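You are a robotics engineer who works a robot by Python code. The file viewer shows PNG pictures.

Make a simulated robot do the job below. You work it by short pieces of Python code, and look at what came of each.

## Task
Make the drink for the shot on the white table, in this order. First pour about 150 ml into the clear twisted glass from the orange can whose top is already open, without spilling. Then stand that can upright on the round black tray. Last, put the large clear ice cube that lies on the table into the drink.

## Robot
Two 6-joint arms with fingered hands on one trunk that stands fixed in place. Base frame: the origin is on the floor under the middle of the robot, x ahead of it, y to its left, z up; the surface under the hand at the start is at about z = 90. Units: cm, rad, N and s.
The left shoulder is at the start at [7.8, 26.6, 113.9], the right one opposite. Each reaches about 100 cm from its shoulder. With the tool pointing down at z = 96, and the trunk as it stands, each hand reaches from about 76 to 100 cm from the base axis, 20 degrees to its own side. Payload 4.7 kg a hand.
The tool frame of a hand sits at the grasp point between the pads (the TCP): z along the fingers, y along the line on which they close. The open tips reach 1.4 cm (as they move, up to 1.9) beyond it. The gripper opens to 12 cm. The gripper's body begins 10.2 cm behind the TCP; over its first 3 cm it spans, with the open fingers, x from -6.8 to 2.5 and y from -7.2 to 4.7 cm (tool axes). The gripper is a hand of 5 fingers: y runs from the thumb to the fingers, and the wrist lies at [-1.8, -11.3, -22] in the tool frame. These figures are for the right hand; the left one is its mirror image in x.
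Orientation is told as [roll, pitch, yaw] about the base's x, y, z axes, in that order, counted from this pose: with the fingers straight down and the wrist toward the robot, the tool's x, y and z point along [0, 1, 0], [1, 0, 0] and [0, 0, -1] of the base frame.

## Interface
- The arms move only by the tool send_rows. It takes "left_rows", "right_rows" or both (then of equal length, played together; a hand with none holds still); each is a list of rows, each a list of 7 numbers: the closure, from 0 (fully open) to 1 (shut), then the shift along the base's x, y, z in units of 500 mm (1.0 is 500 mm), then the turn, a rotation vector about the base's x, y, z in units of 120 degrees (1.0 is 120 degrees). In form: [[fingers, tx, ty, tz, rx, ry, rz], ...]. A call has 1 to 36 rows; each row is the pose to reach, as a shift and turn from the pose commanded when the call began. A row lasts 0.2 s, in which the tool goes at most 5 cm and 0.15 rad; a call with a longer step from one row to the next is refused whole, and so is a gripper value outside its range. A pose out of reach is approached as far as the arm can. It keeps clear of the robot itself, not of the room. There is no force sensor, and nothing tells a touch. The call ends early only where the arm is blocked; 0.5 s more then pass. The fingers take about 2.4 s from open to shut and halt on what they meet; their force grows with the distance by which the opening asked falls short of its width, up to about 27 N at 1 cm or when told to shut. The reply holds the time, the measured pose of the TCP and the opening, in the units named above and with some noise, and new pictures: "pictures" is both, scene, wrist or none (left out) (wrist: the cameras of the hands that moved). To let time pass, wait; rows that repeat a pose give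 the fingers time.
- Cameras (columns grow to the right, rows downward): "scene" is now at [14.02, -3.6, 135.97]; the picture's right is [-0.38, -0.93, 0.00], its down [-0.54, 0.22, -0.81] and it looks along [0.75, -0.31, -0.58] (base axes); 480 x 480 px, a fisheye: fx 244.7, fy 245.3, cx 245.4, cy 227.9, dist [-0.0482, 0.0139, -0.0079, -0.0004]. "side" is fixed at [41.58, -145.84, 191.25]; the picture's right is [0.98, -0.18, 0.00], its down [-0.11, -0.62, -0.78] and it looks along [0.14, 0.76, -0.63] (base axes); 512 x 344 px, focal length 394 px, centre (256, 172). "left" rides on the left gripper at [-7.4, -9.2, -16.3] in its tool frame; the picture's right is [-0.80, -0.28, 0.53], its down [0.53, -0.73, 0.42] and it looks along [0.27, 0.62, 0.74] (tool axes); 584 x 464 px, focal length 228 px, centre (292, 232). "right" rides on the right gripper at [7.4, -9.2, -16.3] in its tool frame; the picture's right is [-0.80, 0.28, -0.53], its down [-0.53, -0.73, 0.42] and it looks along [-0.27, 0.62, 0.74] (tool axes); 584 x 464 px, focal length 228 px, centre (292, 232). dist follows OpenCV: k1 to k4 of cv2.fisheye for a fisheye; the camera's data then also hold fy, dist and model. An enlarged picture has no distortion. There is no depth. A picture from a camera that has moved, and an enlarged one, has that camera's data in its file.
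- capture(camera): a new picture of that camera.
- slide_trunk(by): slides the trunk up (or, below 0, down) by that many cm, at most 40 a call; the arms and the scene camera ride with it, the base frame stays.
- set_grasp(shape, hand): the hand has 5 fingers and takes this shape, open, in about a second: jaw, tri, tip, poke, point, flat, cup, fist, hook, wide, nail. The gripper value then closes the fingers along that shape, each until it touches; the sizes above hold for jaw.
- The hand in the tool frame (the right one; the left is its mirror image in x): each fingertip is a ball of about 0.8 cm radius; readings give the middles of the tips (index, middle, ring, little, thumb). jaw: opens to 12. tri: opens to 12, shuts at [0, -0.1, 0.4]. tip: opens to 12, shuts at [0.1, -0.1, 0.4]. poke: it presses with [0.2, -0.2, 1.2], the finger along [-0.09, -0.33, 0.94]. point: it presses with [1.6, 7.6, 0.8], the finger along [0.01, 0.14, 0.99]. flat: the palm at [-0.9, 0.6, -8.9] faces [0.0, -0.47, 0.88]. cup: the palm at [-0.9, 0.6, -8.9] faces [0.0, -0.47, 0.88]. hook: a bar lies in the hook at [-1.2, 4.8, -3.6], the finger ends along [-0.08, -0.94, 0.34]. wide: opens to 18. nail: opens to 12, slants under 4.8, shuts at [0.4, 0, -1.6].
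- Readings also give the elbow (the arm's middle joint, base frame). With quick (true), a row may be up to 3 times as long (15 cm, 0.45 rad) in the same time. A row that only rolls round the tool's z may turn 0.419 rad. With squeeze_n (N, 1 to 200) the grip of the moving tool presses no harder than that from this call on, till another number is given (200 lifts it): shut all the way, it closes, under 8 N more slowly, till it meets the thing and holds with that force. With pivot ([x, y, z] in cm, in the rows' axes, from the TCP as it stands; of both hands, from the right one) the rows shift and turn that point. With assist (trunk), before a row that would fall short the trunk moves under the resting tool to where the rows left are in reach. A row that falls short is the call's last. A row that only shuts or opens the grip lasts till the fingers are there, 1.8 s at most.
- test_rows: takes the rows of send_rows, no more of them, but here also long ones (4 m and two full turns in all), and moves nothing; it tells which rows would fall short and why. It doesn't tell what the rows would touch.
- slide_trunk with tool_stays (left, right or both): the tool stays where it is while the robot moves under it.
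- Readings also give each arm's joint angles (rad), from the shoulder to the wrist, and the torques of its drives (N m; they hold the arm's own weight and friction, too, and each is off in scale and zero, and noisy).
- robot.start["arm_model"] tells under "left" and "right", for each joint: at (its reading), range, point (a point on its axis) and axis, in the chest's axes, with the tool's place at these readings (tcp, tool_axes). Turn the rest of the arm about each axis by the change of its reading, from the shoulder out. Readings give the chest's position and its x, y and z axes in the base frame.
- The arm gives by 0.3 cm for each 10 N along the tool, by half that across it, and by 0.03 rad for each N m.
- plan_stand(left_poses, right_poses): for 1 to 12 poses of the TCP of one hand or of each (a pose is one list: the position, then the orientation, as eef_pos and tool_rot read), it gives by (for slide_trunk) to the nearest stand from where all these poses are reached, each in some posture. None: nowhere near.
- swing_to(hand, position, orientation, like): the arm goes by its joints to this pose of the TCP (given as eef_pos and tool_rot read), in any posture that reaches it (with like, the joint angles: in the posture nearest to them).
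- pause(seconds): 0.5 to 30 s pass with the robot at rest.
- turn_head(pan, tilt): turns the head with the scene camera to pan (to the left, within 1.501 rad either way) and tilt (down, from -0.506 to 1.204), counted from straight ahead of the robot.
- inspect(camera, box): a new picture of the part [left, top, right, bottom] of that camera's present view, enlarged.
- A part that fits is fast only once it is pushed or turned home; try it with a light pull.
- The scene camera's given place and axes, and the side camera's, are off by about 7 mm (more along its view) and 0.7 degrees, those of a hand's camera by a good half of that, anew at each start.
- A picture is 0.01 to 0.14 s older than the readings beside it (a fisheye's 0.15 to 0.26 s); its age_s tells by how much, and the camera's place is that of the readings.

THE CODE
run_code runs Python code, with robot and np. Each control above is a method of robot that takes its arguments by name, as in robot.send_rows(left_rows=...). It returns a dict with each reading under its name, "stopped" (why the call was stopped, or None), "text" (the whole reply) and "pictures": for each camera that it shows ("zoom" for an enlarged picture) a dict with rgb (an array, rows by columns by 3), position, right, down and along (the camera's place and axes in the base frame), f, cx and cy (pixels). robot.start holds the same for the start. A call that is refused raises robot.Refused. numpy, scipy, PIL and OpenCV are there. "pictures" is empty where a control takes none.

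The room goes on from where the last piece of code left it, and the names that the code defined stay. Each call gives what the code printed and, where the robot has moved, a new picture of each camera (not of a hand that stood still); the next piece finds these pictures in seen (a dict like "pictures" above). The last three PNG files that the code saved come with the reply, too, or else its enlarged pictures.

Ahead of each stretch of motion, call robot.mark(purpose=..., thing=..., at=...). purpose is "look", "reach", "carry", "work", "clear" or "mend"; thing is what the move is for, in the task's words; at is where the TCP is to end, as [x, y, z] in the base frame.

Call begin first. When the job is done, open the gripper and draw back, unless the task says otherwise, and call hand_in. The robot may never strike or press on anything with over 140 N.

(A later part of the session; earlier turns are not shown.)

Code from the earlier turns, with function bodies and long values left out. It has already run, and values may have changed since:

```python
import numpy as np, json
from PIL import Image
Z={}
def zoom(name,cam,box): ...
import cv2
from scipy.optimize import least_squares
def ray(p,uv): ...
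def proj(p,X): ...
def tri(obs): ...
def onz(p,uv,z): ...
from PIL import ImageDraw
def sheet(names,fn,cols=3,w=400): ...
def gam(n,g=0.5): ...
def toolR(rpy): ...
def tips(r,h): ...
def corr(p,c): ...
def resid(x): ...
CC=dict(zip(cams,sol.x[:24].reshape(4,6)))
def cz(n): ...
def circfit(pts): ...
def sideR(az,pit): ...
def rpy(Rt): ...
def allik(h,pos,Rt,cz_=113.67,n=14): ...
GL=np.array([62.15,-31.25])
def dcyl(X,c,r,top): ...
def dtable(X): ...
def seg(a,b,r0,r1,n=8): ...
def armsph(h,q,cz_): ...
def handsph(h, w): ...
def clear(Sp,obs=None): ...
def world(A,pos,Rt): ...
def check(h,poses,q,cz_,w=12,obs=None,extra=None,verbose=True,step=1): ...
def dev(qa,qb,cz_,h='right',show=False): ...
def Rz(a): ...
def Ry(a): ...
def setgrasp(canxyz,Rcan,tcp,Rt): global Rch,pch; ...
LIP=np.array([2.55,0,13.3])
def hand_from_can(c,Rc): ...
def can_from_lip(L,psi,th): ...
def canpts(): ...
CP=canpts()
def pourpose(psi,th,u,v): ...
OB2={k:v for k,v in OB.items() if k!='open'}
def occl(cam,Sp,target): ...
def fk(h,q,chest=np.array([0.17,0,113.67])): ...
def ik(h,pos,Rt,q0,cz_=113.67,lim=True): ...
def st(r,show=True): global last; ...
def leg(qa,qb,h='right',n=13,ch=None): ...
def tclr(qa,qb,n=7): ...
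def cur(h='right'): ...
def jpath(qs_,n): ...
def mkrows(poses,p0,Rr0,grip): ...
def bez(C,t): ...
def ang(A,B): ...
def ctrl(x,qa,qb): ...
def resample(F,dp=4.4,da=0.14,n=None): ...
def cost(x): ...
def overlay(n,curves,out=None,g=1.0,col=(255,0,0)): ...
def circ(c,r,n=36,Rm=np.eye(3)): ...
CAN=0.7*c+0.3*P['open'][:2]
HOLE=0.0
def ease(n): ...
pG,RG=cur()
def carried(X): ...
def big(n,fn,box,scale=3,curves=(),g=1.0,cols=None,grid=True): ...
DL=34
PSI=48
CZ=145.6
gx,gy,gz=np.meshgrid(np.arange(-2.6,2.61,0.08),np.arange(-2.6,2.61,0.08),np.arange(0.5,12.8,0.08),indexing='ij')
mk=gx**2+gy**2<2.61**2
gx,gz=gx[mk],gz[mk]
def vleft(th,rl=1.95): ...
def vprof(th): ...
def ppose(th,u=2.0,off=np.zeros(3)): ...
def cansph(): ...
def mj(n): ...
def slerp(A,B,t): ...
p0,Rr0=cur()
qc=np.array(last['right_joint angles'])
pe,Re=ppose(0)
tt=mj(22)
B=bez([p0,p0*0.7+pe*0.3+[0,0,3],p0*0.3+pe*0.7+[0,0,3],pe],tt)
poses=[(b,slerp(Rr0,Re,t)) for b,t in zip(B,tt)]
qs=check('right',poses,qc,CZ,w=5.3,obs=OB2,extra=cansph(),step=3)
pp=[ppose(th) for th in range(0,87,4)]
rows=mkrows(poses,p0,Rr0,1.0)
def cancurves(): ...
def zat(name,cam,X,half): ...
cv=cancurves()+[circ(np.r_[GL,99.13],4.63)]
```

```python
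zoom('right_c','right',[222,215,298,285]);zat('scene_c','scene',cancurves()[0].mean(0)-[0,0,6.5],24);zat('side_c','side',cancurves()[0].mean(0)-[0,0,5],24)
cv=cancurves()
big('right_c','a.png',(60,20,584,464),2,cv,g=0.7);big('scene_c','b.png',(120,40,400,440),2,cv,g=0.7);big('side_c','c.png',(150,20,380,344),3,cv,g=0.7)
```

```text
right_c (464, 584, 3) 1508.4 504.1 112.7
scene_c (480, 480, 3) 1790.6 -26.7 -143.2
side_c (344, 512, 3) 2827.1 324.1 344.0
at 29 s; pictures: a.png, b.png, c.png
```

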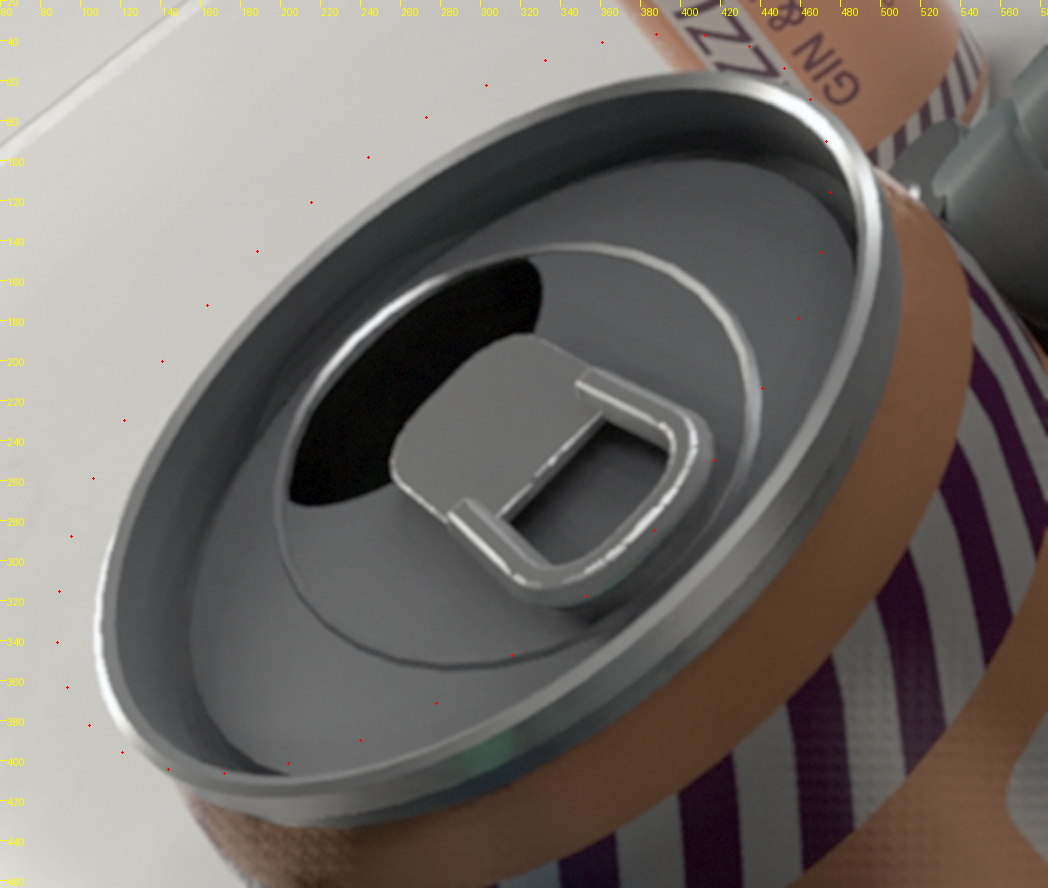

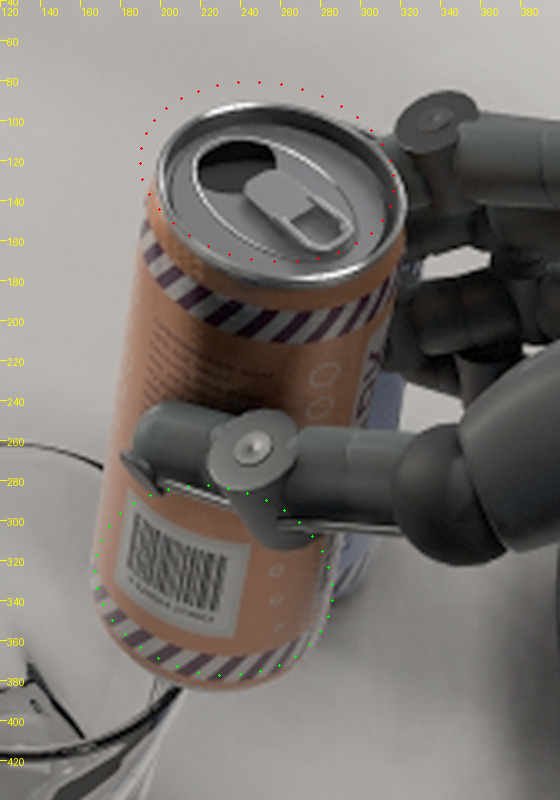

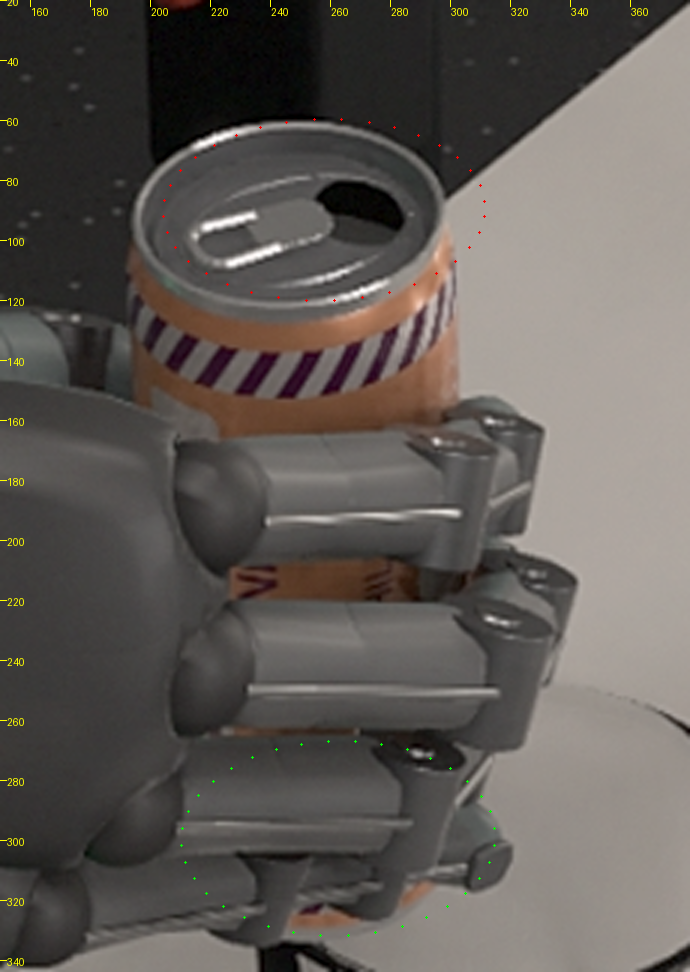

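```python
def dcurve(p,X,uv):
    U=proj(p,X);a=U;b=np.roll(U,-1,0);out=[]
    for u in np.array(uv,float):
        t=np.clip(((u-a)*(b-a)).sum(1)/((b-a)**2).sum(1),0,1);q=a+(b-a)*t[:,None];dd=np.linalg.norm(q-u,axis=1);i=dd.argmin()
        e=(b-a)[i];out.append(dd[i]*np.sign(e[0]*(u-a[i])[1]-e[1]*(u-a[i])[0]))
    dep=(X.mean(0)-p['position'])@p['along'];return np.array(out)*dep/p['f']
def fitcan(data,c0,Rc0):
    def mk(x): Rc=cv2.Rodrigues(Rc0@np.r_[x[3:5],0])[0]@Rc0;return c0+x[:3],Rc
    def f(x):
        c,Rc=mk(x);r=[]
        for n,z,rad,uv,sg in data: r+=list(dcurve(cz(n),circ(c+Rc[:,2]*z,rad,72,Rc),uv)/sg)
        return np.r_[r,x[:3]/1.0,x[3:]/0.1]
    s=least_squares(f,np.zeros(5));print('fit',s.x[:3],np.degrees(s.x[3:]),'res',np.abs(s.fun).max().round(1));return mk(s.x)
def canpose(): p1,R1=cur();Rc=R1@Rch.T;return p1-Rc@pch,Rc
c0,Rc0=canpose()
data=[('right_c',13.2,2.57,[(107,340),(118,285),(160,205),(220,140),(290,92),(350,67),(410,56),(460,68),(492,105),(130,390)],0.06),
('right_c',13.3,2.48,[(200,412),(300,392),(400,322),(470,222),(495,140)],0.08),
('scene_c',13.2,2.57,[(198,126),(250,91),(322,145),(272,181),(300,105),(215,160)],0.1),
('side_c',13.2,2.57,[(194,93),(246,60),(299,91),(246,124)],0.1),
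('scene_c',0.55,2.65,[(166,335),(228,384),(185,370),(272,369)],0.1)]
c1,Rc1=fitcan(data,c0,Rc0)
print(c1,Rc1[:,2],np.degrees(np.arccos(Rc1[2,2])),'lip',c1+Rc1@LIP)
p=cz('right_c')
def onplane(p,uv,X0,n): o,d=ray(p,uv);return o+d*((X0-o)@n)/(d@n)
for u in[(205,270),(215,225),(262,172),(322,149),(328,185),(255,262),(318,310),(285,278),(400,233),(352,207)]: print(u,(onplane(p,u,c1+Rc1[:,2]*12.85,Rc1[:,2])-c1)@Rc1)
```

```text
fit [-0.271  0.321 -0.001] [ 0.508 -1.99 ] res 2.9
[ 58.327 -34.091 101.767] [-0.019 -0.035  0.999] 2.2899409406864235 lip [ 59.779 -32.663 115.156]
(205, 270) [ 1.622  0.058 12.85 ]
(215, 225) [ 1.832 -0.649 12.85 ]
(262, 172) [ 1.465 -1.414 12.85 ]
(322, 149) [ 0.621 -1.607 12.85 ]
(328, 185) [ 0.258 -0.969 12.85 ]
(255, 262) [ 0.865  0.058 12.85 ]
(318, 310) [-0.402  0.889 12.85 ]
(285, 278) [ 0.284  0.369 12.85 ]
(400, 233) [-1.116 -0.026 12.85 ]
(352, 207) [-0.264 -0.543 12.85 ]
at 29 s; pictures: none, as the robot has not moved
```

```python
from scipy.interpolate import PchipInterpolator
setgrasp(c1,Rc1,*cur())
_vp=PchipInterpolator([-3,5,10,15,20,25,30,35,45,55,65,75,90],[16.0,15.8,15.3,13.9,11.6,9.5,8.0,6.9,5.2,4.1,3.3,2.7,2.3])
def vprof(th): return float(_vp(th))
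inc=[1,2,3,3.5,3.5,3.5,3.5,3.5,3.5,3.5,3.2,3,2.8,2.6,2.4,2.2,2,1.9,1.8,1.6,1.5,1.4,1.3,1.2,1.1,1.0,0.8]
TH=-2.3+np.cumsum(inc)
p0,Rr0=cur();qc=np.array(last['right_joint angles'])
ps,Rs=ppose(-2.3);dp=p0-ps;dR=cv2.Rodrigues(Rr0@Rs.T)[0];print(dp,np.degrees(dR.ravel()))
poses=[]
for i,th in enumerate(TH):
    p,Rt=ppose(th,u=np.interp(th,[0,40,60],[1.9,1.9,1.7]));w=max(0,1-(i+1)/4)
    poses.append((p+dp*w,cv2.Rodrigues(dR*w)[0]@Rt))
qs=check('right',poses,qc,CZ,w=5.0,obs=OB2,extra=cansph(),step=2)
rows=mkrows(poses,p0,Rr0,1.0);print(TH[-1])
t=robot.test_rows(right_rows=rows);print(t['text'])
```

```text
[-0.845 -0.103  0.007] [0.313 0.467 0.164]
0 [ 59.1 -34.1 110.3] [-0.1   0.5   0.    2.13  0.35 -0.74  1.49] 0.0 {'B1': 26.7, 'B2': 5.7, 'closed': 32.0, 'glass': 2.6, 'tray': 12.1, 'table': 11.7}
2 [ 59.2 -34.4 110.3] [-0.07  0.51  0.    2.15  0.33 -0.86  1.47] 0.0 {'B1': 27.4, 'B2': 5.7, 'closed': 31.8, 'glass': 2.6, 'tray': 11.8, 'table': 11.7}
4 [ 59.1 -34.7 109.9] [-0.03  0.52  0.    2.18  0.31 -1.01  1.42] 0.0 {'B1': 28.1, 'B2': 5.5, 'closed': 31.8, 'glass': 2.1, 'tray': 11.2, 'table': 11.2}
6 [ 58.7 -35.1 107.8] [-0.01  0.49  0.    2.18  0.27 -1.12  1.34] 0.0 {'B1': 27.9, 'B2': 4.9, 'closed': 31.7, 'glass': 1.2, 'tray': 9.2, 'table': 9.2}
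8 [ 58.4 -35.5 105.2] [ 0.    0.44  0.    2.15  0.22 -1.21  1.24] 0.0 {'B1': 27.1, 'B2': 4.1, 'closed': 31.7, 'glass': 1.4, 'tray': 6.8, 'table': 6.6}
10 [ 58.1 -35.8 103.7] [ 0.03  0.4   0.    2.14  0.16 -1.32  1.15] 0.0 {'B1': 26.8, 'B2': 3.8, 'closed': 31.9, 'glass': 1.6, 'tray': 5.5, 'table': 5.4}
12 [ 57.9 -36.  102.9] [ 0.06  0.37  0.    2.13  0.1  -1.42  1.08] 0.0 {'B1': 26.6, 'B2': 3.5, 'closed': 32.0, 'glass': 1.6, 'tray': 4.8, 'table': 5.0}
14 [ 57.8 -36.1 102.5] [ 0.09  0.33  0.    2.12  0.04 -1.5   1.01] 0.0 {'B1': 26.6, 'B2': 3.3, 'closed': 31.9, 'glass': 1.6, 'tray': 4.4, 'table': 4.8}
16 [ 57.7 -36.2 102.2] [ 0.12  0.31  0.    2.11 -0.02 -1.56  0.95] 0.0 {'B1': 26.5, 'B2': 3.2, 'closed': 31.8, 'glass': 1.6, 'tray': 4.2, 'table': 4.9}
18 [ 57.7 -36.3 102.1] [ 0.14  0.28  0.    2.1  -0.07 -1.61  0.89] 0.0 {'B1': 26.5, 'B2': 3.1, 'closed': 31.7, 'glass': 1.6, 'tray': 4.1, 'table': 5.1}
20 [ 57.7 -36.3 102. ] [ 0.16  0.26  0.    2.09 -0.12 -1.65  0.85] 0.0 {'B1': 26.4, 'B2': 3.1, 'closed': 31.6, 'glass': 1.6, 'tray': 4.1, 'table': 5.4}
22 [ 57.6 -36.3 102. ] [ 0.18  0.24  0.    2.08 -0.17 -1.69  0.8 ] 0.0 {'B1': 26.4, 'B2': 3.0, 'closed': 31.6, 'glass': 1.6, 'tray': 4.2, 'table': 5.6}
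24 [ 57.6 -36.3 102. ] [ 0.2   0.22  0.    2.07 -0.2  -1.71  0.77] 0.0 {'B1': 26.4, 'B2': 3.0, 'closed': 31.5, 'glass': 1.6, 'tray': 4.3, 'table': 5.9}
26 [ 57.6 -36.3 102. ] [ 0.21  0.2   0.    2.06 -0.24 -1.73  0.74] 0.0 {'B1': 26.4, 'B2': 3.0, 'closed': 31.4, 'glass': 1.6, 'tray': 4.4, 'table': 6.1}
min {'B1': 26.4, 'B2': 3.0, 'closed': 31.4, 'glass': 1.2, 'tray': 4.1, 'table': 4.8} max dq [0.02  0.024 0.    0.016 0.03  0.08  0.051]
60.0
every row is in reach
right fingertips at the last pose, as now bent (base frame): [[60.0, -37.4, 101.7], [58.8, -39.2, 101.7], [57.3, -40.6, 101.9], [57.7, -43.3, 103.3], [55.3, -34.2, 101.5]]
at 29 s; pictures: scene, side
```

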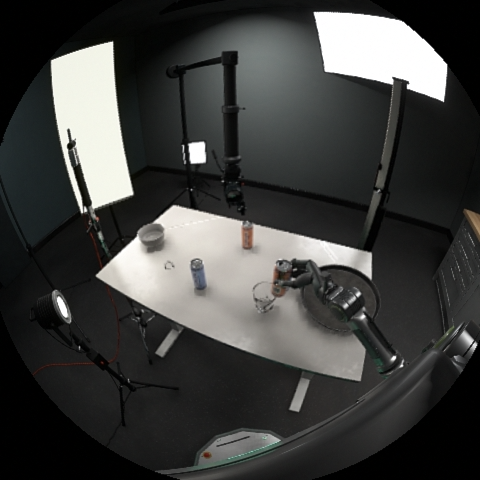

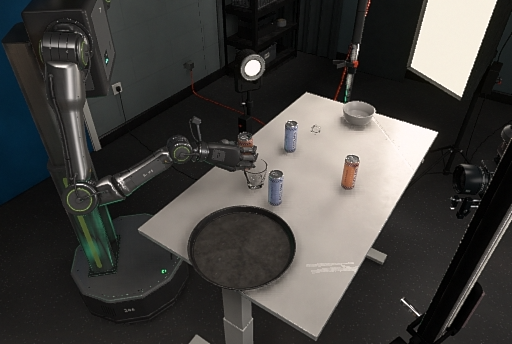

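```python
robot.mark(purpose='work',thing='pour from the orange can into the glass',at=[float(v) for v in poses[-1][0]])
r=robot.send_rows(right_rows=rows)
zoom('scene_f1','scene',[238,262,302,326]);zoom('right_f1','right',[170,170,350,313]);zoom('side_f1','side',[216,140,296,194])
st(r);cmd=poses[-1]
print(canpose(),np.degrees(np.arccos(canpose()[1][2,2])))
```

```text
scene_f1 (480, 480, 3) 1621.7 61.4 -227.5
right_f1 (464, 584, 3) 738.3 395.8 201.2
side_f1 (344, 512, 3) 2513.0 256.0 203.9
{'stopped': None, 'time_s': 35.2, 'right_eef_pos': [57.56, -36.15, 101.96], 'right_tool_rot': [0.068, -0.038, -0.744], 'right_width': 4.16, 'right_fingertips': [[0.73, 2.66, 0.4], [-1.19, 2.9, 0.44], [-3.32, 2.69, -0.03], [-4.99, 4.85, -1.4], [-0.03, -3.14, 0.41]], 'right_joint angles': [0.204, 0.202, 0.0, 2.079, -0.239, -1.74, 0.738], 'right_joint torques': [15.0, 6.45, 0.18, 7.7, -0.84, 1.7, -0.03], 'right_elbow': [19.23, -34.74, 105.22], "right joints allow a turn about the tool's z of": [0.524, -2.618], 'chest position': [0.46, 0.13, 145.56]}
(array([ 52.16 , -41.604,  98.285]), array([[ 0.335, -0.742,  0.581],
       [ 0.372,  0.671,  0.642],
       [-0.866,  0.001,  0.501]])) 59.96345063478845
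at 36 s; pictures: scene, right, side, 098_zoom.png, 099_zoom.png, 100_zoom.png
```

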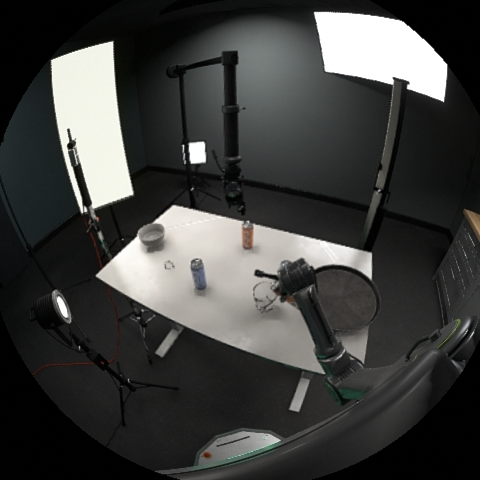

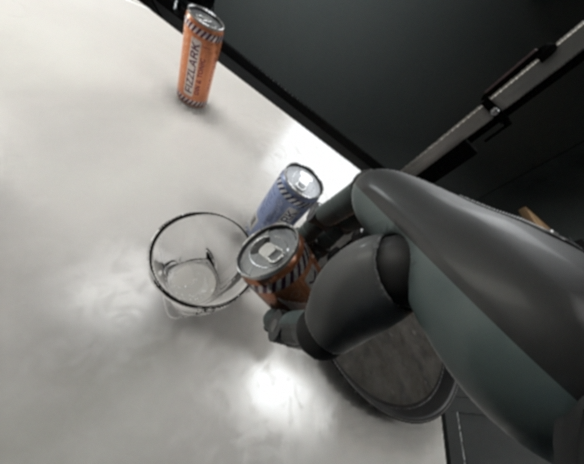

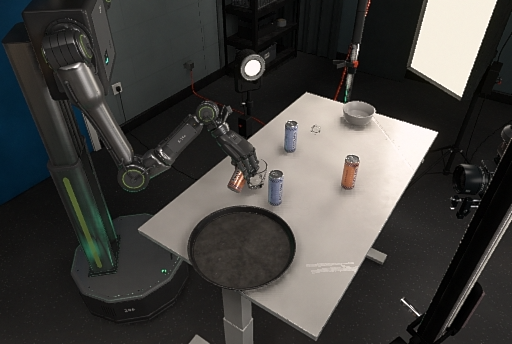

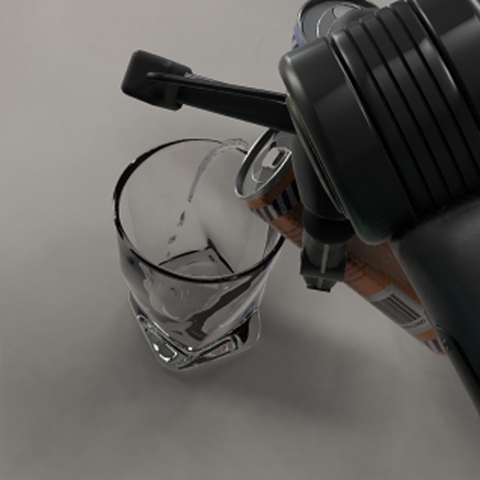

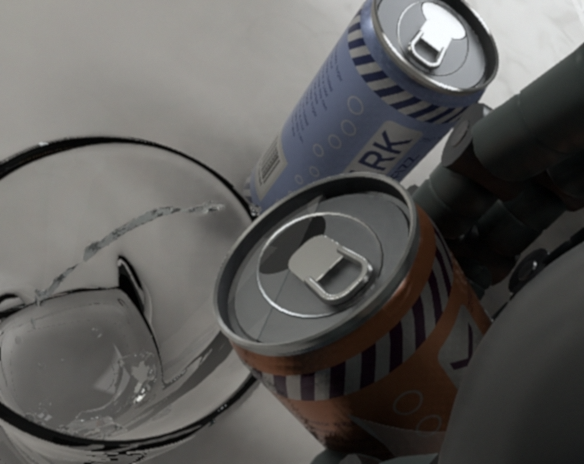

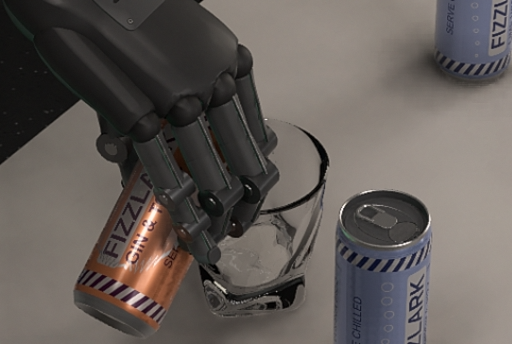

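```python
zoom('scene_r1','scene',[244,274,292,322]);zoom('right_r1','right',[140,200,290,325]);zoom('side_r1','side',[228,154,284,192])
print('stream start',tri([(cz('right_f1'),(220,207)),(cz('scene_f1'),(246,146))]))
print('stream mid',tri([(cz('right_f1'),(95,247)),(cz('scene_f1'),(184,215))]))
print('stream end',tri([(cz('right_f1'),(40,297)),(cz('scene_f1'),(167,255))]))
c,Rc=canpose();print('lip',c+Rc@LIP,'hole',c+Rc@[1.05,-0.78,12.85])
cv=[circ(c+Rc[:,2]*13.2,2.57,48,Rc),circ(np.r_[GL,99.13],4.63,60)]
big('scene_r1','a.png',(60,40,420,440),2,cv,g=0.8);big('right_r1','b.png',(0,0,584,464),2,cv,g=0.8);big('right_f1','c.png',(0,120,450,464),2,cv,g=0.7)
```

```text
scene_r1 (480, 480, 3) 1790.6 61.8 -300.7
right_r1 (464, 584, 3) 844.7 577.8 118.8
side_r1 (344, 512, 3) 3571.1 256.0 162.9
stream start (array([ 62.98, -33.82, 101.5 ]), [0.37, 0.37])
stream mid (array([ 65.46, -32.09,  94.27]), [0.01, 0.01])
stream end (array([ 64.55, -30.53,  92.66]), [0.16, 0.16])
lip [ 60.745 -32.123 102.734] hole [ 60.559 -33.493 103.807]
at 37 s; pictures: a.png, b.png, c.png
```

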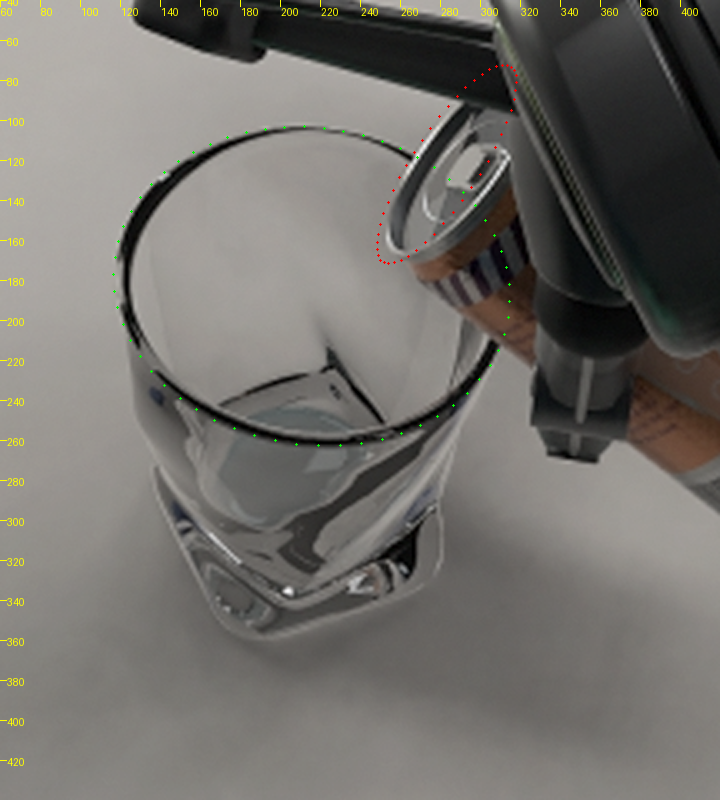

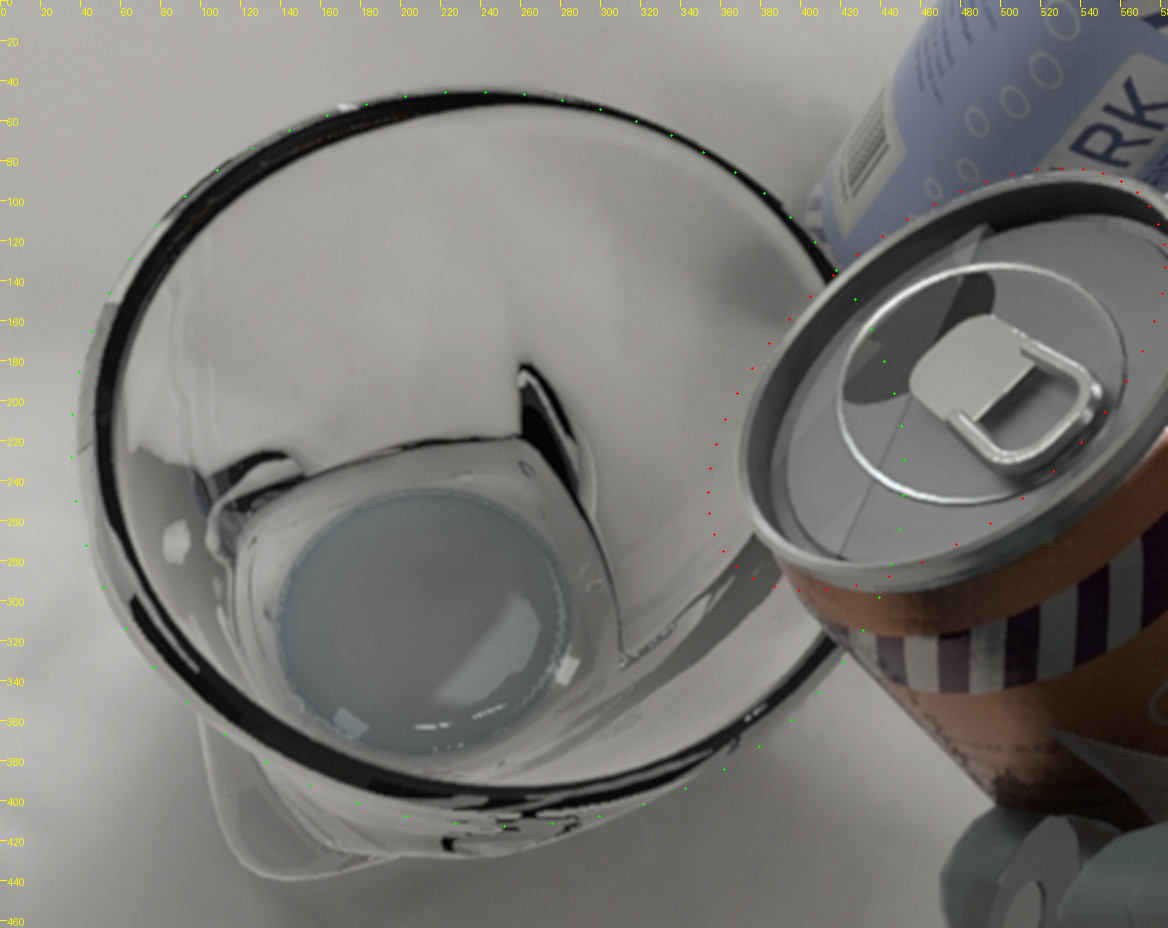

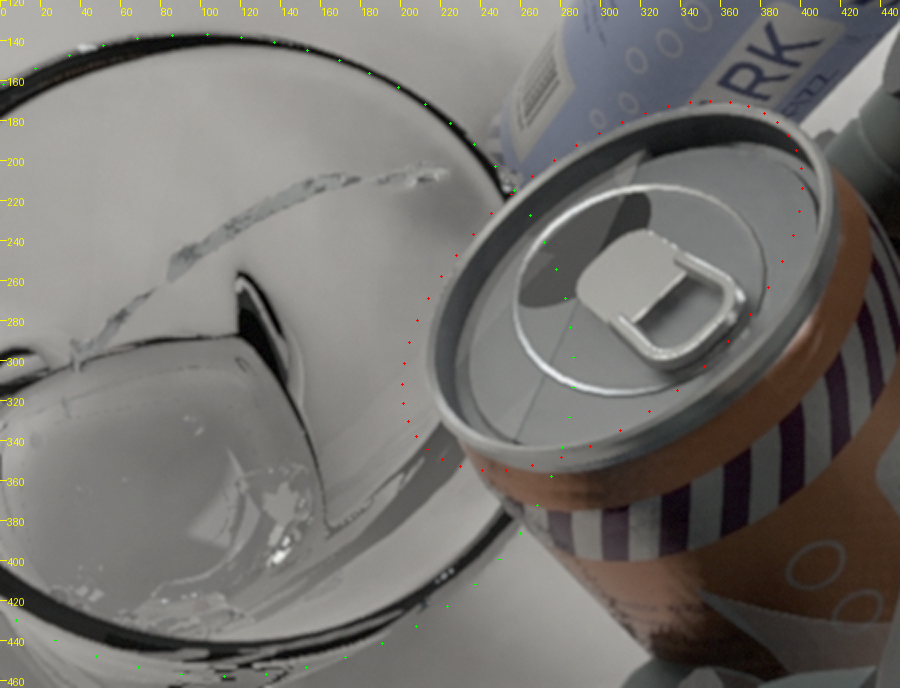

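```python
zoom('right_c2','right',[222,215,298,285]);zat('side_c2','side',c+Rc[:,2]*5,22);zat('scene_c2','scene',c+Rc[:,2]*7,32);zoom('right_pool','right',[160,250,230,306])
cv=[circ(c+Rc[:,2]*13.2,2.57,48,Rc),circ(c+Rc[:,2]*0.55,2.65,48,Rc)]
big('right_c2','a.png',(60,20,584,464),2,cv,g=0.7);big('side_c2','b.png',(100,20,420,344),3,cv,g=0.7);big('right_pool','c.png',(0,0,584,464),2,[],g=0.8)
```

```text
right_c2 (464, 584, 3) 1508.4 504.1 112.7
side_c2 (344, 512, 3) 3060.2 387.9 141.0
scene_c2 (480, 480, 3) 1585.8 -70.1 -216.2
right_pool (464, 584, 3) 1885.5 1095.7 -149.1
at 37 s; pictures: a.png, b.png, c.png
```

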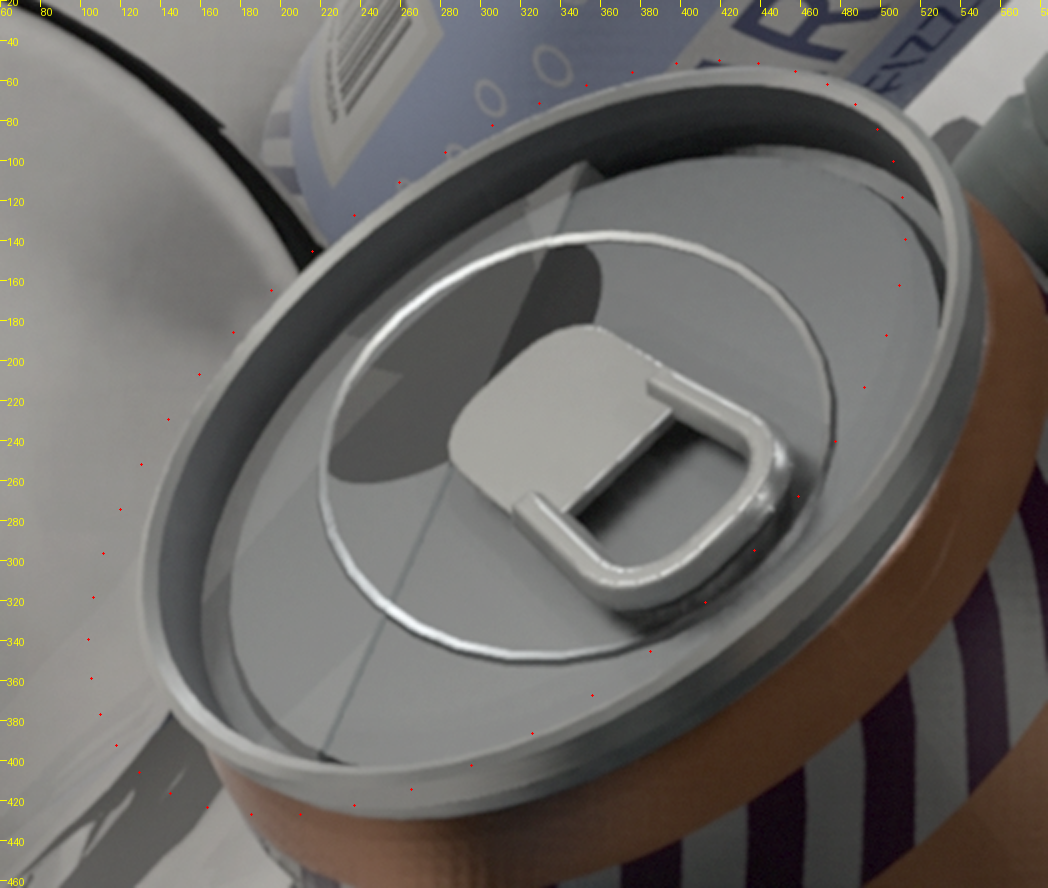

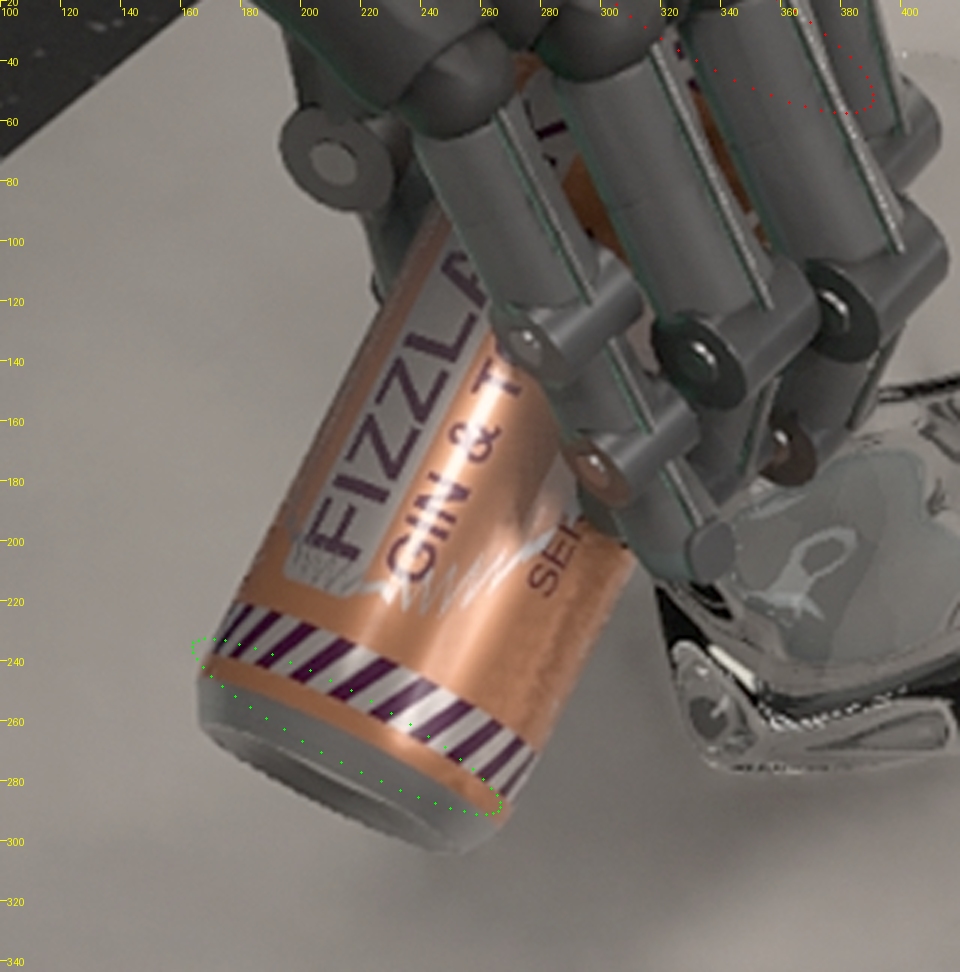

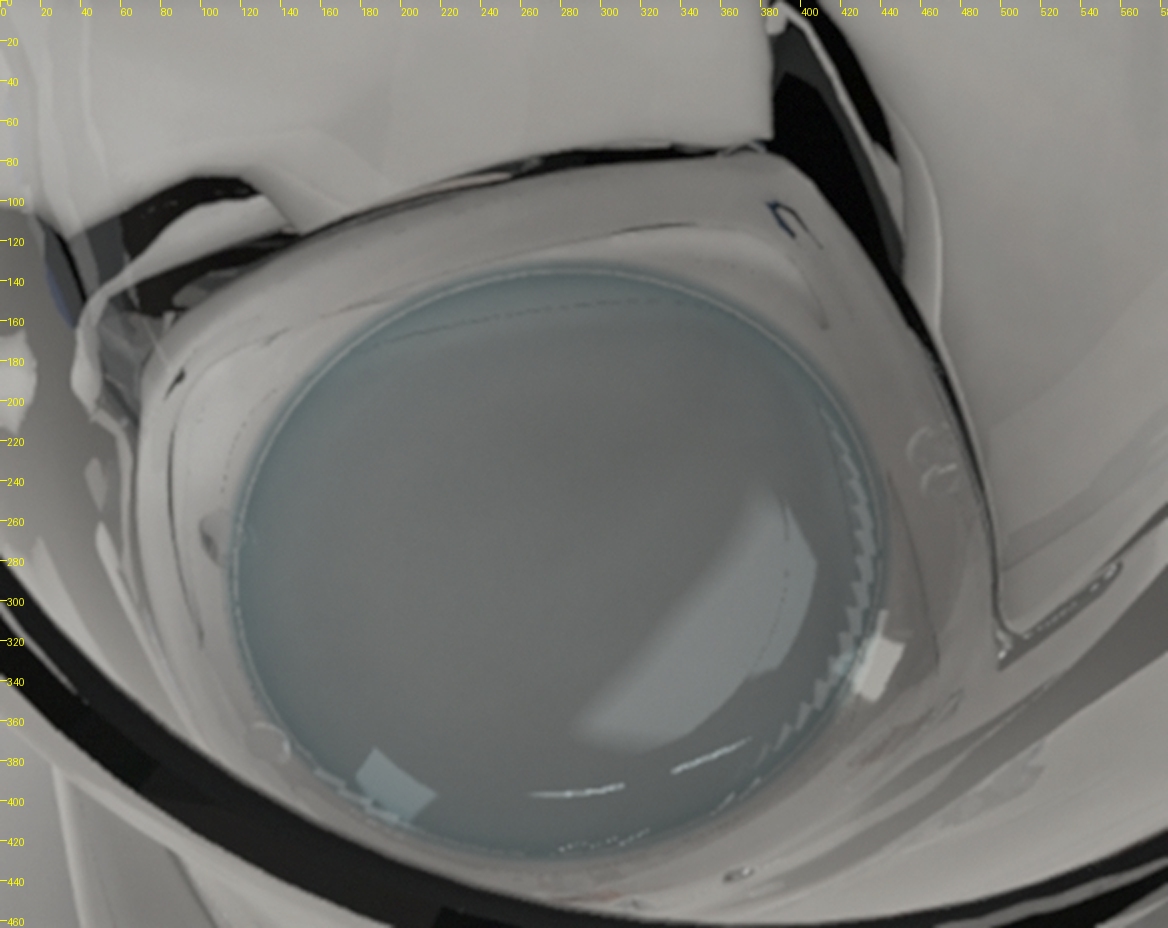

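```python
c0,Rc0=canpose()
data=[('right_c2',13.2,2.57,[(129,310),(140,255),(175,190),(240,128),(310,86),(380,60),(440,53),(490,66),(530,105),(150,378)],0.06),
('right_c2',13.3,2.48,[(230,406),(330,388),(430,322),(510,222),(538,140)],0.08),
('scene_r1',13.2,2.57,[(252,152),(262,125),(285,95),(262,168)],0.1),
('side_c2',0.6,2.65,[(166,246),(268,294),(210,262)],0.1)]
c2,Rc2=fitcan(data,c0,Rc0)
print(c2,Rc2[:,2],'tilt',np.degrees(np.arccos(Rc2[2,2])),'az',np.degrees(np.arctan2(Rc2[1,2],Rc2[0,2])),'lip',c2+Rc2@LIP)
p=cz('right_c2')
for zz in (12.85,13.0):
  for u in[(222,397),(283,262),(305,210),(345,120),(225,255),(240,200),(345,142),(358,172)]:
    X=onplane(p,u,c2+Rc2[:,2]*zz,Rc2[:,2]);print(zz,u,(X-c2)@Rc2,X)
def fitlevel(n,uv,ctr=None):
    def f(x): return dcurve(cz(n),circ(np.r_[GL if ctr is None else ctr,x[0]],x[1],90),uv)
    s=least_squares(f,[94,3]);return s.x,np.abs(s.fun).max()
pool=[(114,285),(135,205),(190,150),(280,129),(360,148),(420,200),(443,265),(425,345),(370,402),(280,430),(190,412),(135,360)]
print(fitlevel('right_pool',pool))
rim=[(38,215),(60,135),(110,85),(170,55),(245,45),(330,64),(395,110),(60,310),(110,368)]
print('rim',circfit([onz(cz('right_r1'),u,99.1) for u in rim]))
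for z in (91.5,92,92.5,93): print(z,circfit([onz(cz('right_pool'),u,z) for u in pool]),onz(cz('scene_r1'),(205,243),z))
big('scene_c2','a.png',(0,0,480,480),2,[circ(c2+Rc2[:,2]*13.2,2.57,48,Rc2),circ(c2+Rc2[:,2]*0.55,2.65,48,Rc2)],g=0.7)
```

```text
fit [ 0.19   0.26  -0.949] [ 1.207 -4.732] res 1.2
[ 52.35  -41.344  97.336] [0.567 0.594 0.57 ] tilt 55.24176230490813 az 46.34627246908898 lip [ 60.868 -32.359 102.824]
12.85 (222, 397) [ 0.687  2.078 12.85 ] [ 58.384 -31.994 104.124]
12.85 (283, 262) [ 0.719  0.265 12.85 ] [ 59.719 -33.22  104.075]
12.85 (305, 210) [ 0.755 -0.514 12.85 ] [ 60.301 -33.738 104.036]
12.85 (345, 120) [ 0.792 -1.981 12.85 ] [ 61.386 -34.725 103.986]
12.85 (225, 255) [ 1.626  0.081 12.85 ] [ 60.2   -32.963 103.328]
12.85 (240, 200) [ 1.828 -0.795 12.85 ] [ 60.916 -33.476 103.151]
12.85 (345, 142) [ 0.632 -1.585 12.85 ] [ 61.036 -34.522 104.123]
12.85 (358, 172) [ 0.232 -1.043 12.85 ] [ 60.487 -34.321 104.458]
13.0 (222, 397) [ 0.534  2.19  13.   ] [ 58.329 -31.893 104.337]
13.0 (283, 262) [ 0.565  0.404 13.   ] [ 59.644 -33.101 104.288]
13.0 (305, 210) [ 0.601 -0.363 13.   ] [ 60.217 -33.61  104.25 ]
13.0 (345, 120) [ 0.637 -1.808 13.   ] [ 61.285 -34.583 104.201]
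13.0 (225, 255) [ 1.459  0.223 13.   ] [ 60.118 -32.847 103.552]
13.0 (240, 200) [ 1.657 -0.639 13.   ] [ 60.822 -33.352 103.378]
13.0 (345, 142) [ 0.48  -1.418 13.   ] [ 60.94  -34.383 104.335]
13.0 (358, 172) [ 0.086 -0.884 13.   ] [ 60.4   -34.185 104.666]
(array([91.91 ,  2.066]), np.float64(0.08687856407568773))
rim (array([ 62.164, -31.259]), np.float64(4.641036889814517))
91.5 (array([ 62.294, -31.31 ]), np.float64(2.095965063499266)) [ 64.142 -32.055  91.5  ]
92 (array([ 62.152, -31.197]), np.float64(2.0567927456165602)) [ 63.813 -31.871  92.   ]
92.5 (array([ 62.01 , -31.085]), np.float64(2.0176204277339695)) [ 63.483 -31.686  92.5  ]
93 (array([ 61.869, -30.972]), np.float64(1.9784481098527367)) [ 63.153 -31.502  93.   ]
at 37 s; pictures: a.png
```

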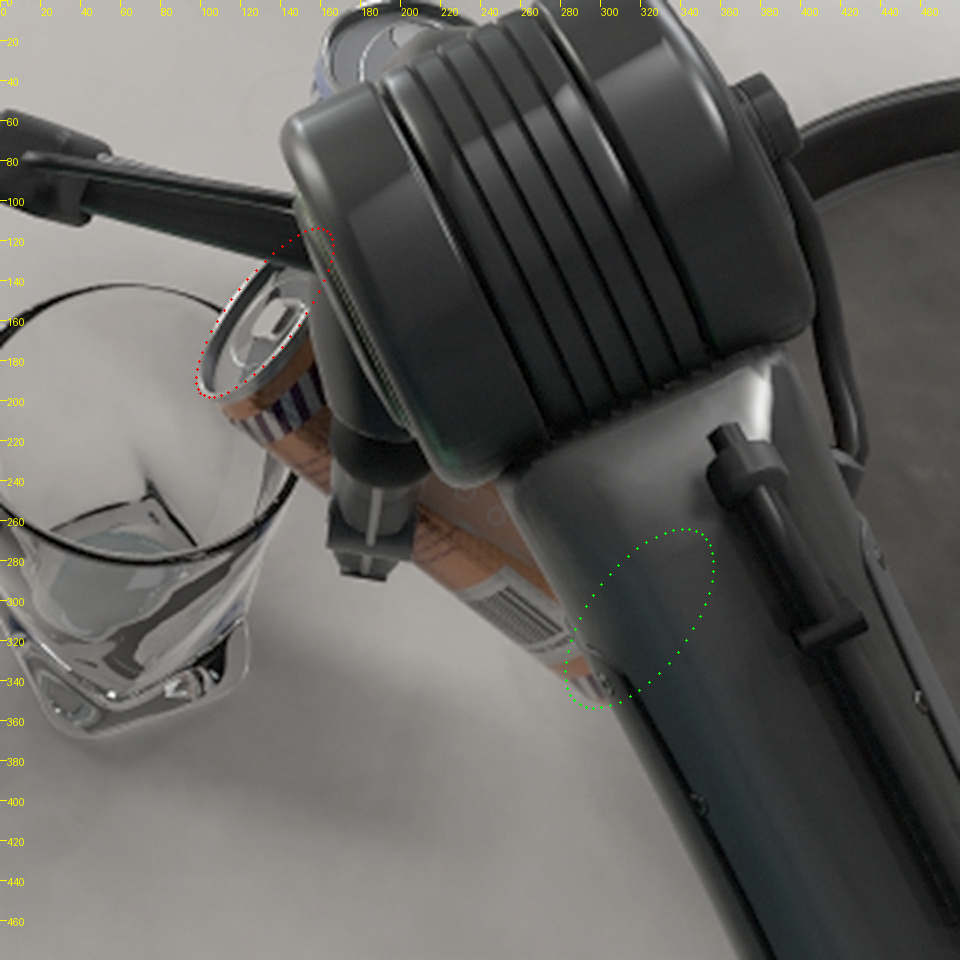

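```python
sr=[(220,207),(190,209),(160,211),(140,217),(115,232),(90,253),(62,277),(40,297)]
ss=[(246,146),(236,143),(222,148),(205,165),(194,188),(184,215),(175,237),(167,255)]
for lat in (0,-0.8):
  for azs in (46,25,10):
    X0=c2+Rc2@[0.8,lat,12.85];n=Rz(azs)[:,1];d=Rz(azs)[:,0]
    print('lat',lat,'az',azs)
    for nm,pts in (('right_f1',sr),('scene_f1',ss)):
        print('  ',nm,[(round(float((X-X0)@d),1),round(float(X[2]-X0[2]),1)) for X in [onplane(cz(nm),u,X0,n) for u in pts]])
big('scene_f1','a.png',(100,100,320,380),4,[],g=0.8);big('side_f1','b.png',(180,100,350,330),4,[],g=0.7)
```

```text
lat 0 az 46
   right_f1 [(2.0, 0.6), (2.6, -0.1), (3.1, -0.8), (3.5, -1.4), (3.8, -2.6), (4.2, -4.2), (4.6, -6.3), (5.0, -8.2)]
   scene_f1 [(1.0, 0.9), (1.5, 0.9), (2.2, 0.2), (3.0, -1.4), (3.5, -3.4), (3.9, -5.7), (4.3, -7.7), (4.7, -9.4)]
lat 0 az 25
   right_f1 [(2.2, -0.5), (2.8, -1.6), (3.5, -2.8), (3.9, -3.8), (4.4, -5.5), (4.9, -7.7), (5.5, -10.6), (6.1, -13.4)]
   scene_f1 [(1.1, 0.4), (1.7, 0.2), (2.6, -0.9), (3.5, -2.9), (4.1, -5.2), (4.7, -7.9), (5.2, -10.2), (5.6, -12.2)]
lat 0 az 10
   right_f1 [(2.5, -1.5), (3.3, -3.0), (4.2, -4.7), (4.7, -6.1), (5.4, -8.4), (6.1, -11.3), (7.0, -15.3), (7.9, -19.3)]
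   scene_f1 [(1.4, -0.1), (2.2, -0.6), (3.3, -2.0), (4.5, -4.6), (5.3, -7.3), (6.0, -10.3), (6.7, -13.0), (7.3, -15.3)]
lat -0.8 az 46
   right_f1 [(2.0, -0.6), (2.6, -1.3), (3.2, -2.1), (3.6, -2.8), (4.0, -4.1), (4.3, -5.8), (4.8, -8.0), (5.2, -10.1)]
   scene_f1 [(1.1, -0.0), (1.7, -0.0), (2.3, -0.7), (3.2, -2.4), (3.7, -4.4), (4.1, -6.8), (4.5, -8.8), (4.9, -10.5)]
lat -0.8 az 25
   right_f1 [(2.1, -1.7), (2.8, -2.8), (3.5, -4.1), (4.0, -5.2), (4.5, -7.0), (5.1, -9.4), (5.7, -12.5), (6.3, -15.6)]
   scene_f1 [(1.3, -0.6), (1.9, -0.8), (2.8, -1.9), (3.8, -4.0), (4.4, -6.3), (4.9, -9.0), (5.4, -11.4), (5.9, -13.4)]
lat -0.8 az 10
   right_f1 [(2.5, -2.7), (3.3, -4.2), (4.2, -6.0), (4.9, -7.5), (5.6, -10.0), (6.3, -13.1), (7.3, -17.5), (8.3, -21.7)]
   scene_f1 [(1.7, -1.2), (2.5, -1.7), (3.5, -3.2), (4.8, -5.8), (5.6, -8.5), (6.3, -11.6), (7.0, -14.3), (7.7, -16.7)]
at 37 s; pictures: a.png, b.png
```

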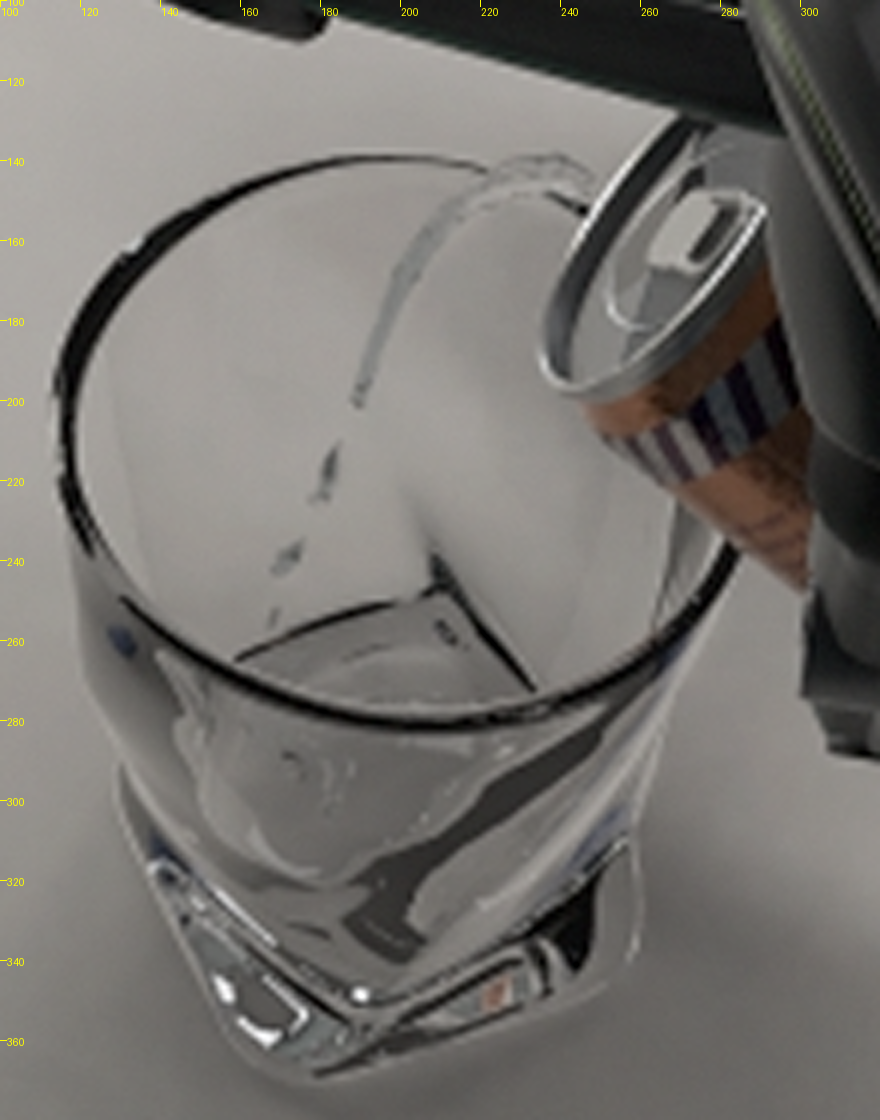

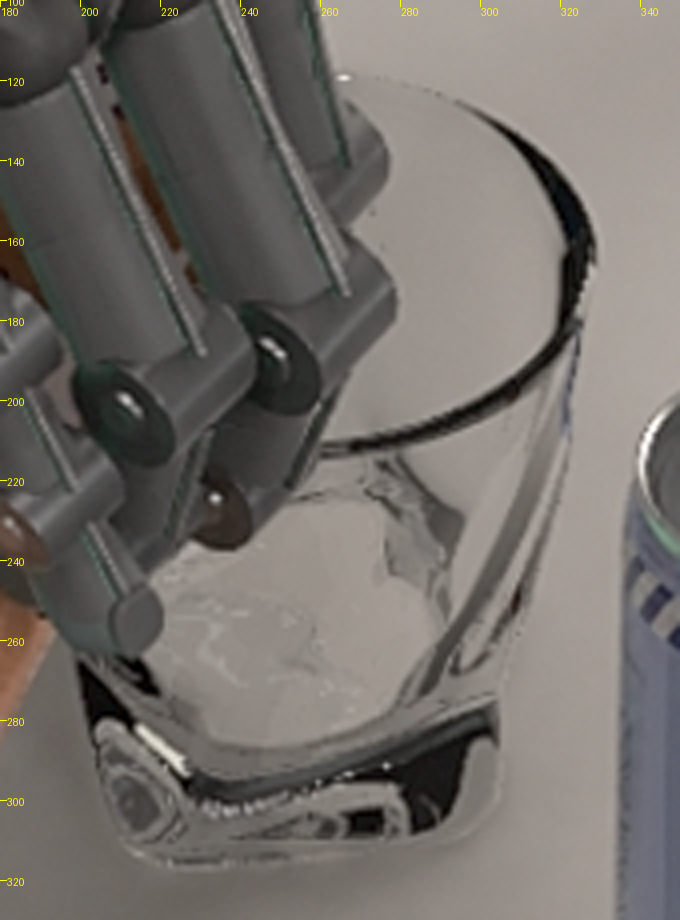

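```python
setgrasp(c2,Rc2,*cur());PSI=47
HP=np.array([0.8,-0.4,12.85])
def hpose(th,u=3.0,dv=0):
    d=Rz(PSI);Rc=d@Ry(th);c=np.r_[GL,0]-d[:,0]*u-Rc@HP;c[2]=99.15+vprof(th)+dv-(Rc@LIP)[2];return hand_from_can(c,Rc)
print([(th,round(vleft(th,0.75))) for th in (50,55,60,65,68,71,74,77,80,82,84,86,88,90)])
def tiltposes(th0,TH,u=3.0,dv=0,nb=6):
    p0,Rr0=cur();ps,Rs=hpose(th0,u,dv);dp=p0-ps;dR=cv2.Rodrigues(Rr0@Rs.T)[0];print('offset',dp,np.degrees(dR.ravel()));out=[]
    for i,th in enumerate(TH):
        p,Rt=hpose(th,u,dv);w=max(0,1-(i+1)/nb);out.append((p+dp*w,cv2.Rodrigues(dR*w)[0]@Rt))
    return out
p0,Rr0=cur();qc=np.array(last['right_joint angles'])
check('right',[hpose(th,dv=-0.2) for th in (55,65,75,85,92)],qc,CZ,w=5.0,obs=OB2,extra=cansph())
inc=np.linspace(0.85,0.45,24);TH=55.2+np.cumsum(inc);print(TH[-1])
poses=tiltposes(55.2,TH,dv=-0.2)
print(robot.test_rows(right_rows=mkrows(poses+[hpose(th,dv=-0.2) for th in (75,80,85,90,93)],p0,Rr0,1.0))['text'])
```

```text
[(50, 239), (55, 234), (60, 228), (65, 219), (68, 212), (71, 203), (74, 190), (77, 173), (80, 154), (82, 140), (84, 126), (86, 112), (88, 98), (90, 87)]
0 [ 57.5 -36.  102.2] [ 0.2   0.19  0.    2.07 -0.26 -1.72  0.73] 0.0 {'B1': 26.3, 'B2': 3.4, 'closed': 31.6, 'glass': 1.4, 'tray': 4.2, 'table': 5.3}
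1 [ 57.3 -36.2 102.3] [ 0.26  0.12  0.    2.02 -0.43 -1.8   0.57] 0.0 {'B1': 26.1, 'B2': 3.3, 'closed': 31.5, 'glass': 1.5, 'tray': 4.7, 'table': 6.5}
2 [ 57.1 -36.3 102.5] [ 0.31  0.06  0.    1.94 -0.61 -1.84  0.43] 0.0 {'B1': 23.5, 'B2': 3.3, 'closed': 31.3, 'glass': 1.7, 'tray': 5.8, 'table': 8.1}
3 [ 57.1 -36.4 103.1] [ 0.36  0.    0.    1.86 -0.79 -1.85  0.31] 0.0 {'B1': 21.1, 'B2': 3.3, 'closed': 31.0, 'glass': 1.9, 'tray': 7.6, 'table': 10.0}
4 [ 57.1 -36.3 103.6] [ 0.39 -0.03  0.    1.79 -0.91 -1.85  0.24] 0.0 {'B1': 19.5, 'B2': 3.4, 'closed': 30.8, 'glass': 2.0, 'tray': 9.1, 'table': 11.1}
min {'B1': 19.5, 'B2': 3.3, 'closed': 30.8, 'glass': 1.4, 'tray': 4.2, 'table': 5.3} max dq [0.057 0.067 0.    0.088 0.183 0.075 0.155]
70.8
offset [ 0.105 -0.173 -0.207] [ 0.465  0.554 -0.152]
every row is in reach
right fingertips at the last pose, as now bent (base frame): [[59.3, -37.9, 103.1], [58.5, -39.3, 104.2], [57.3, -40.3, 105.7], [58.5, -42.1, 107.8], [54.6, -34.6, 103.3]]
at 37 s; pictures: scene, side
```

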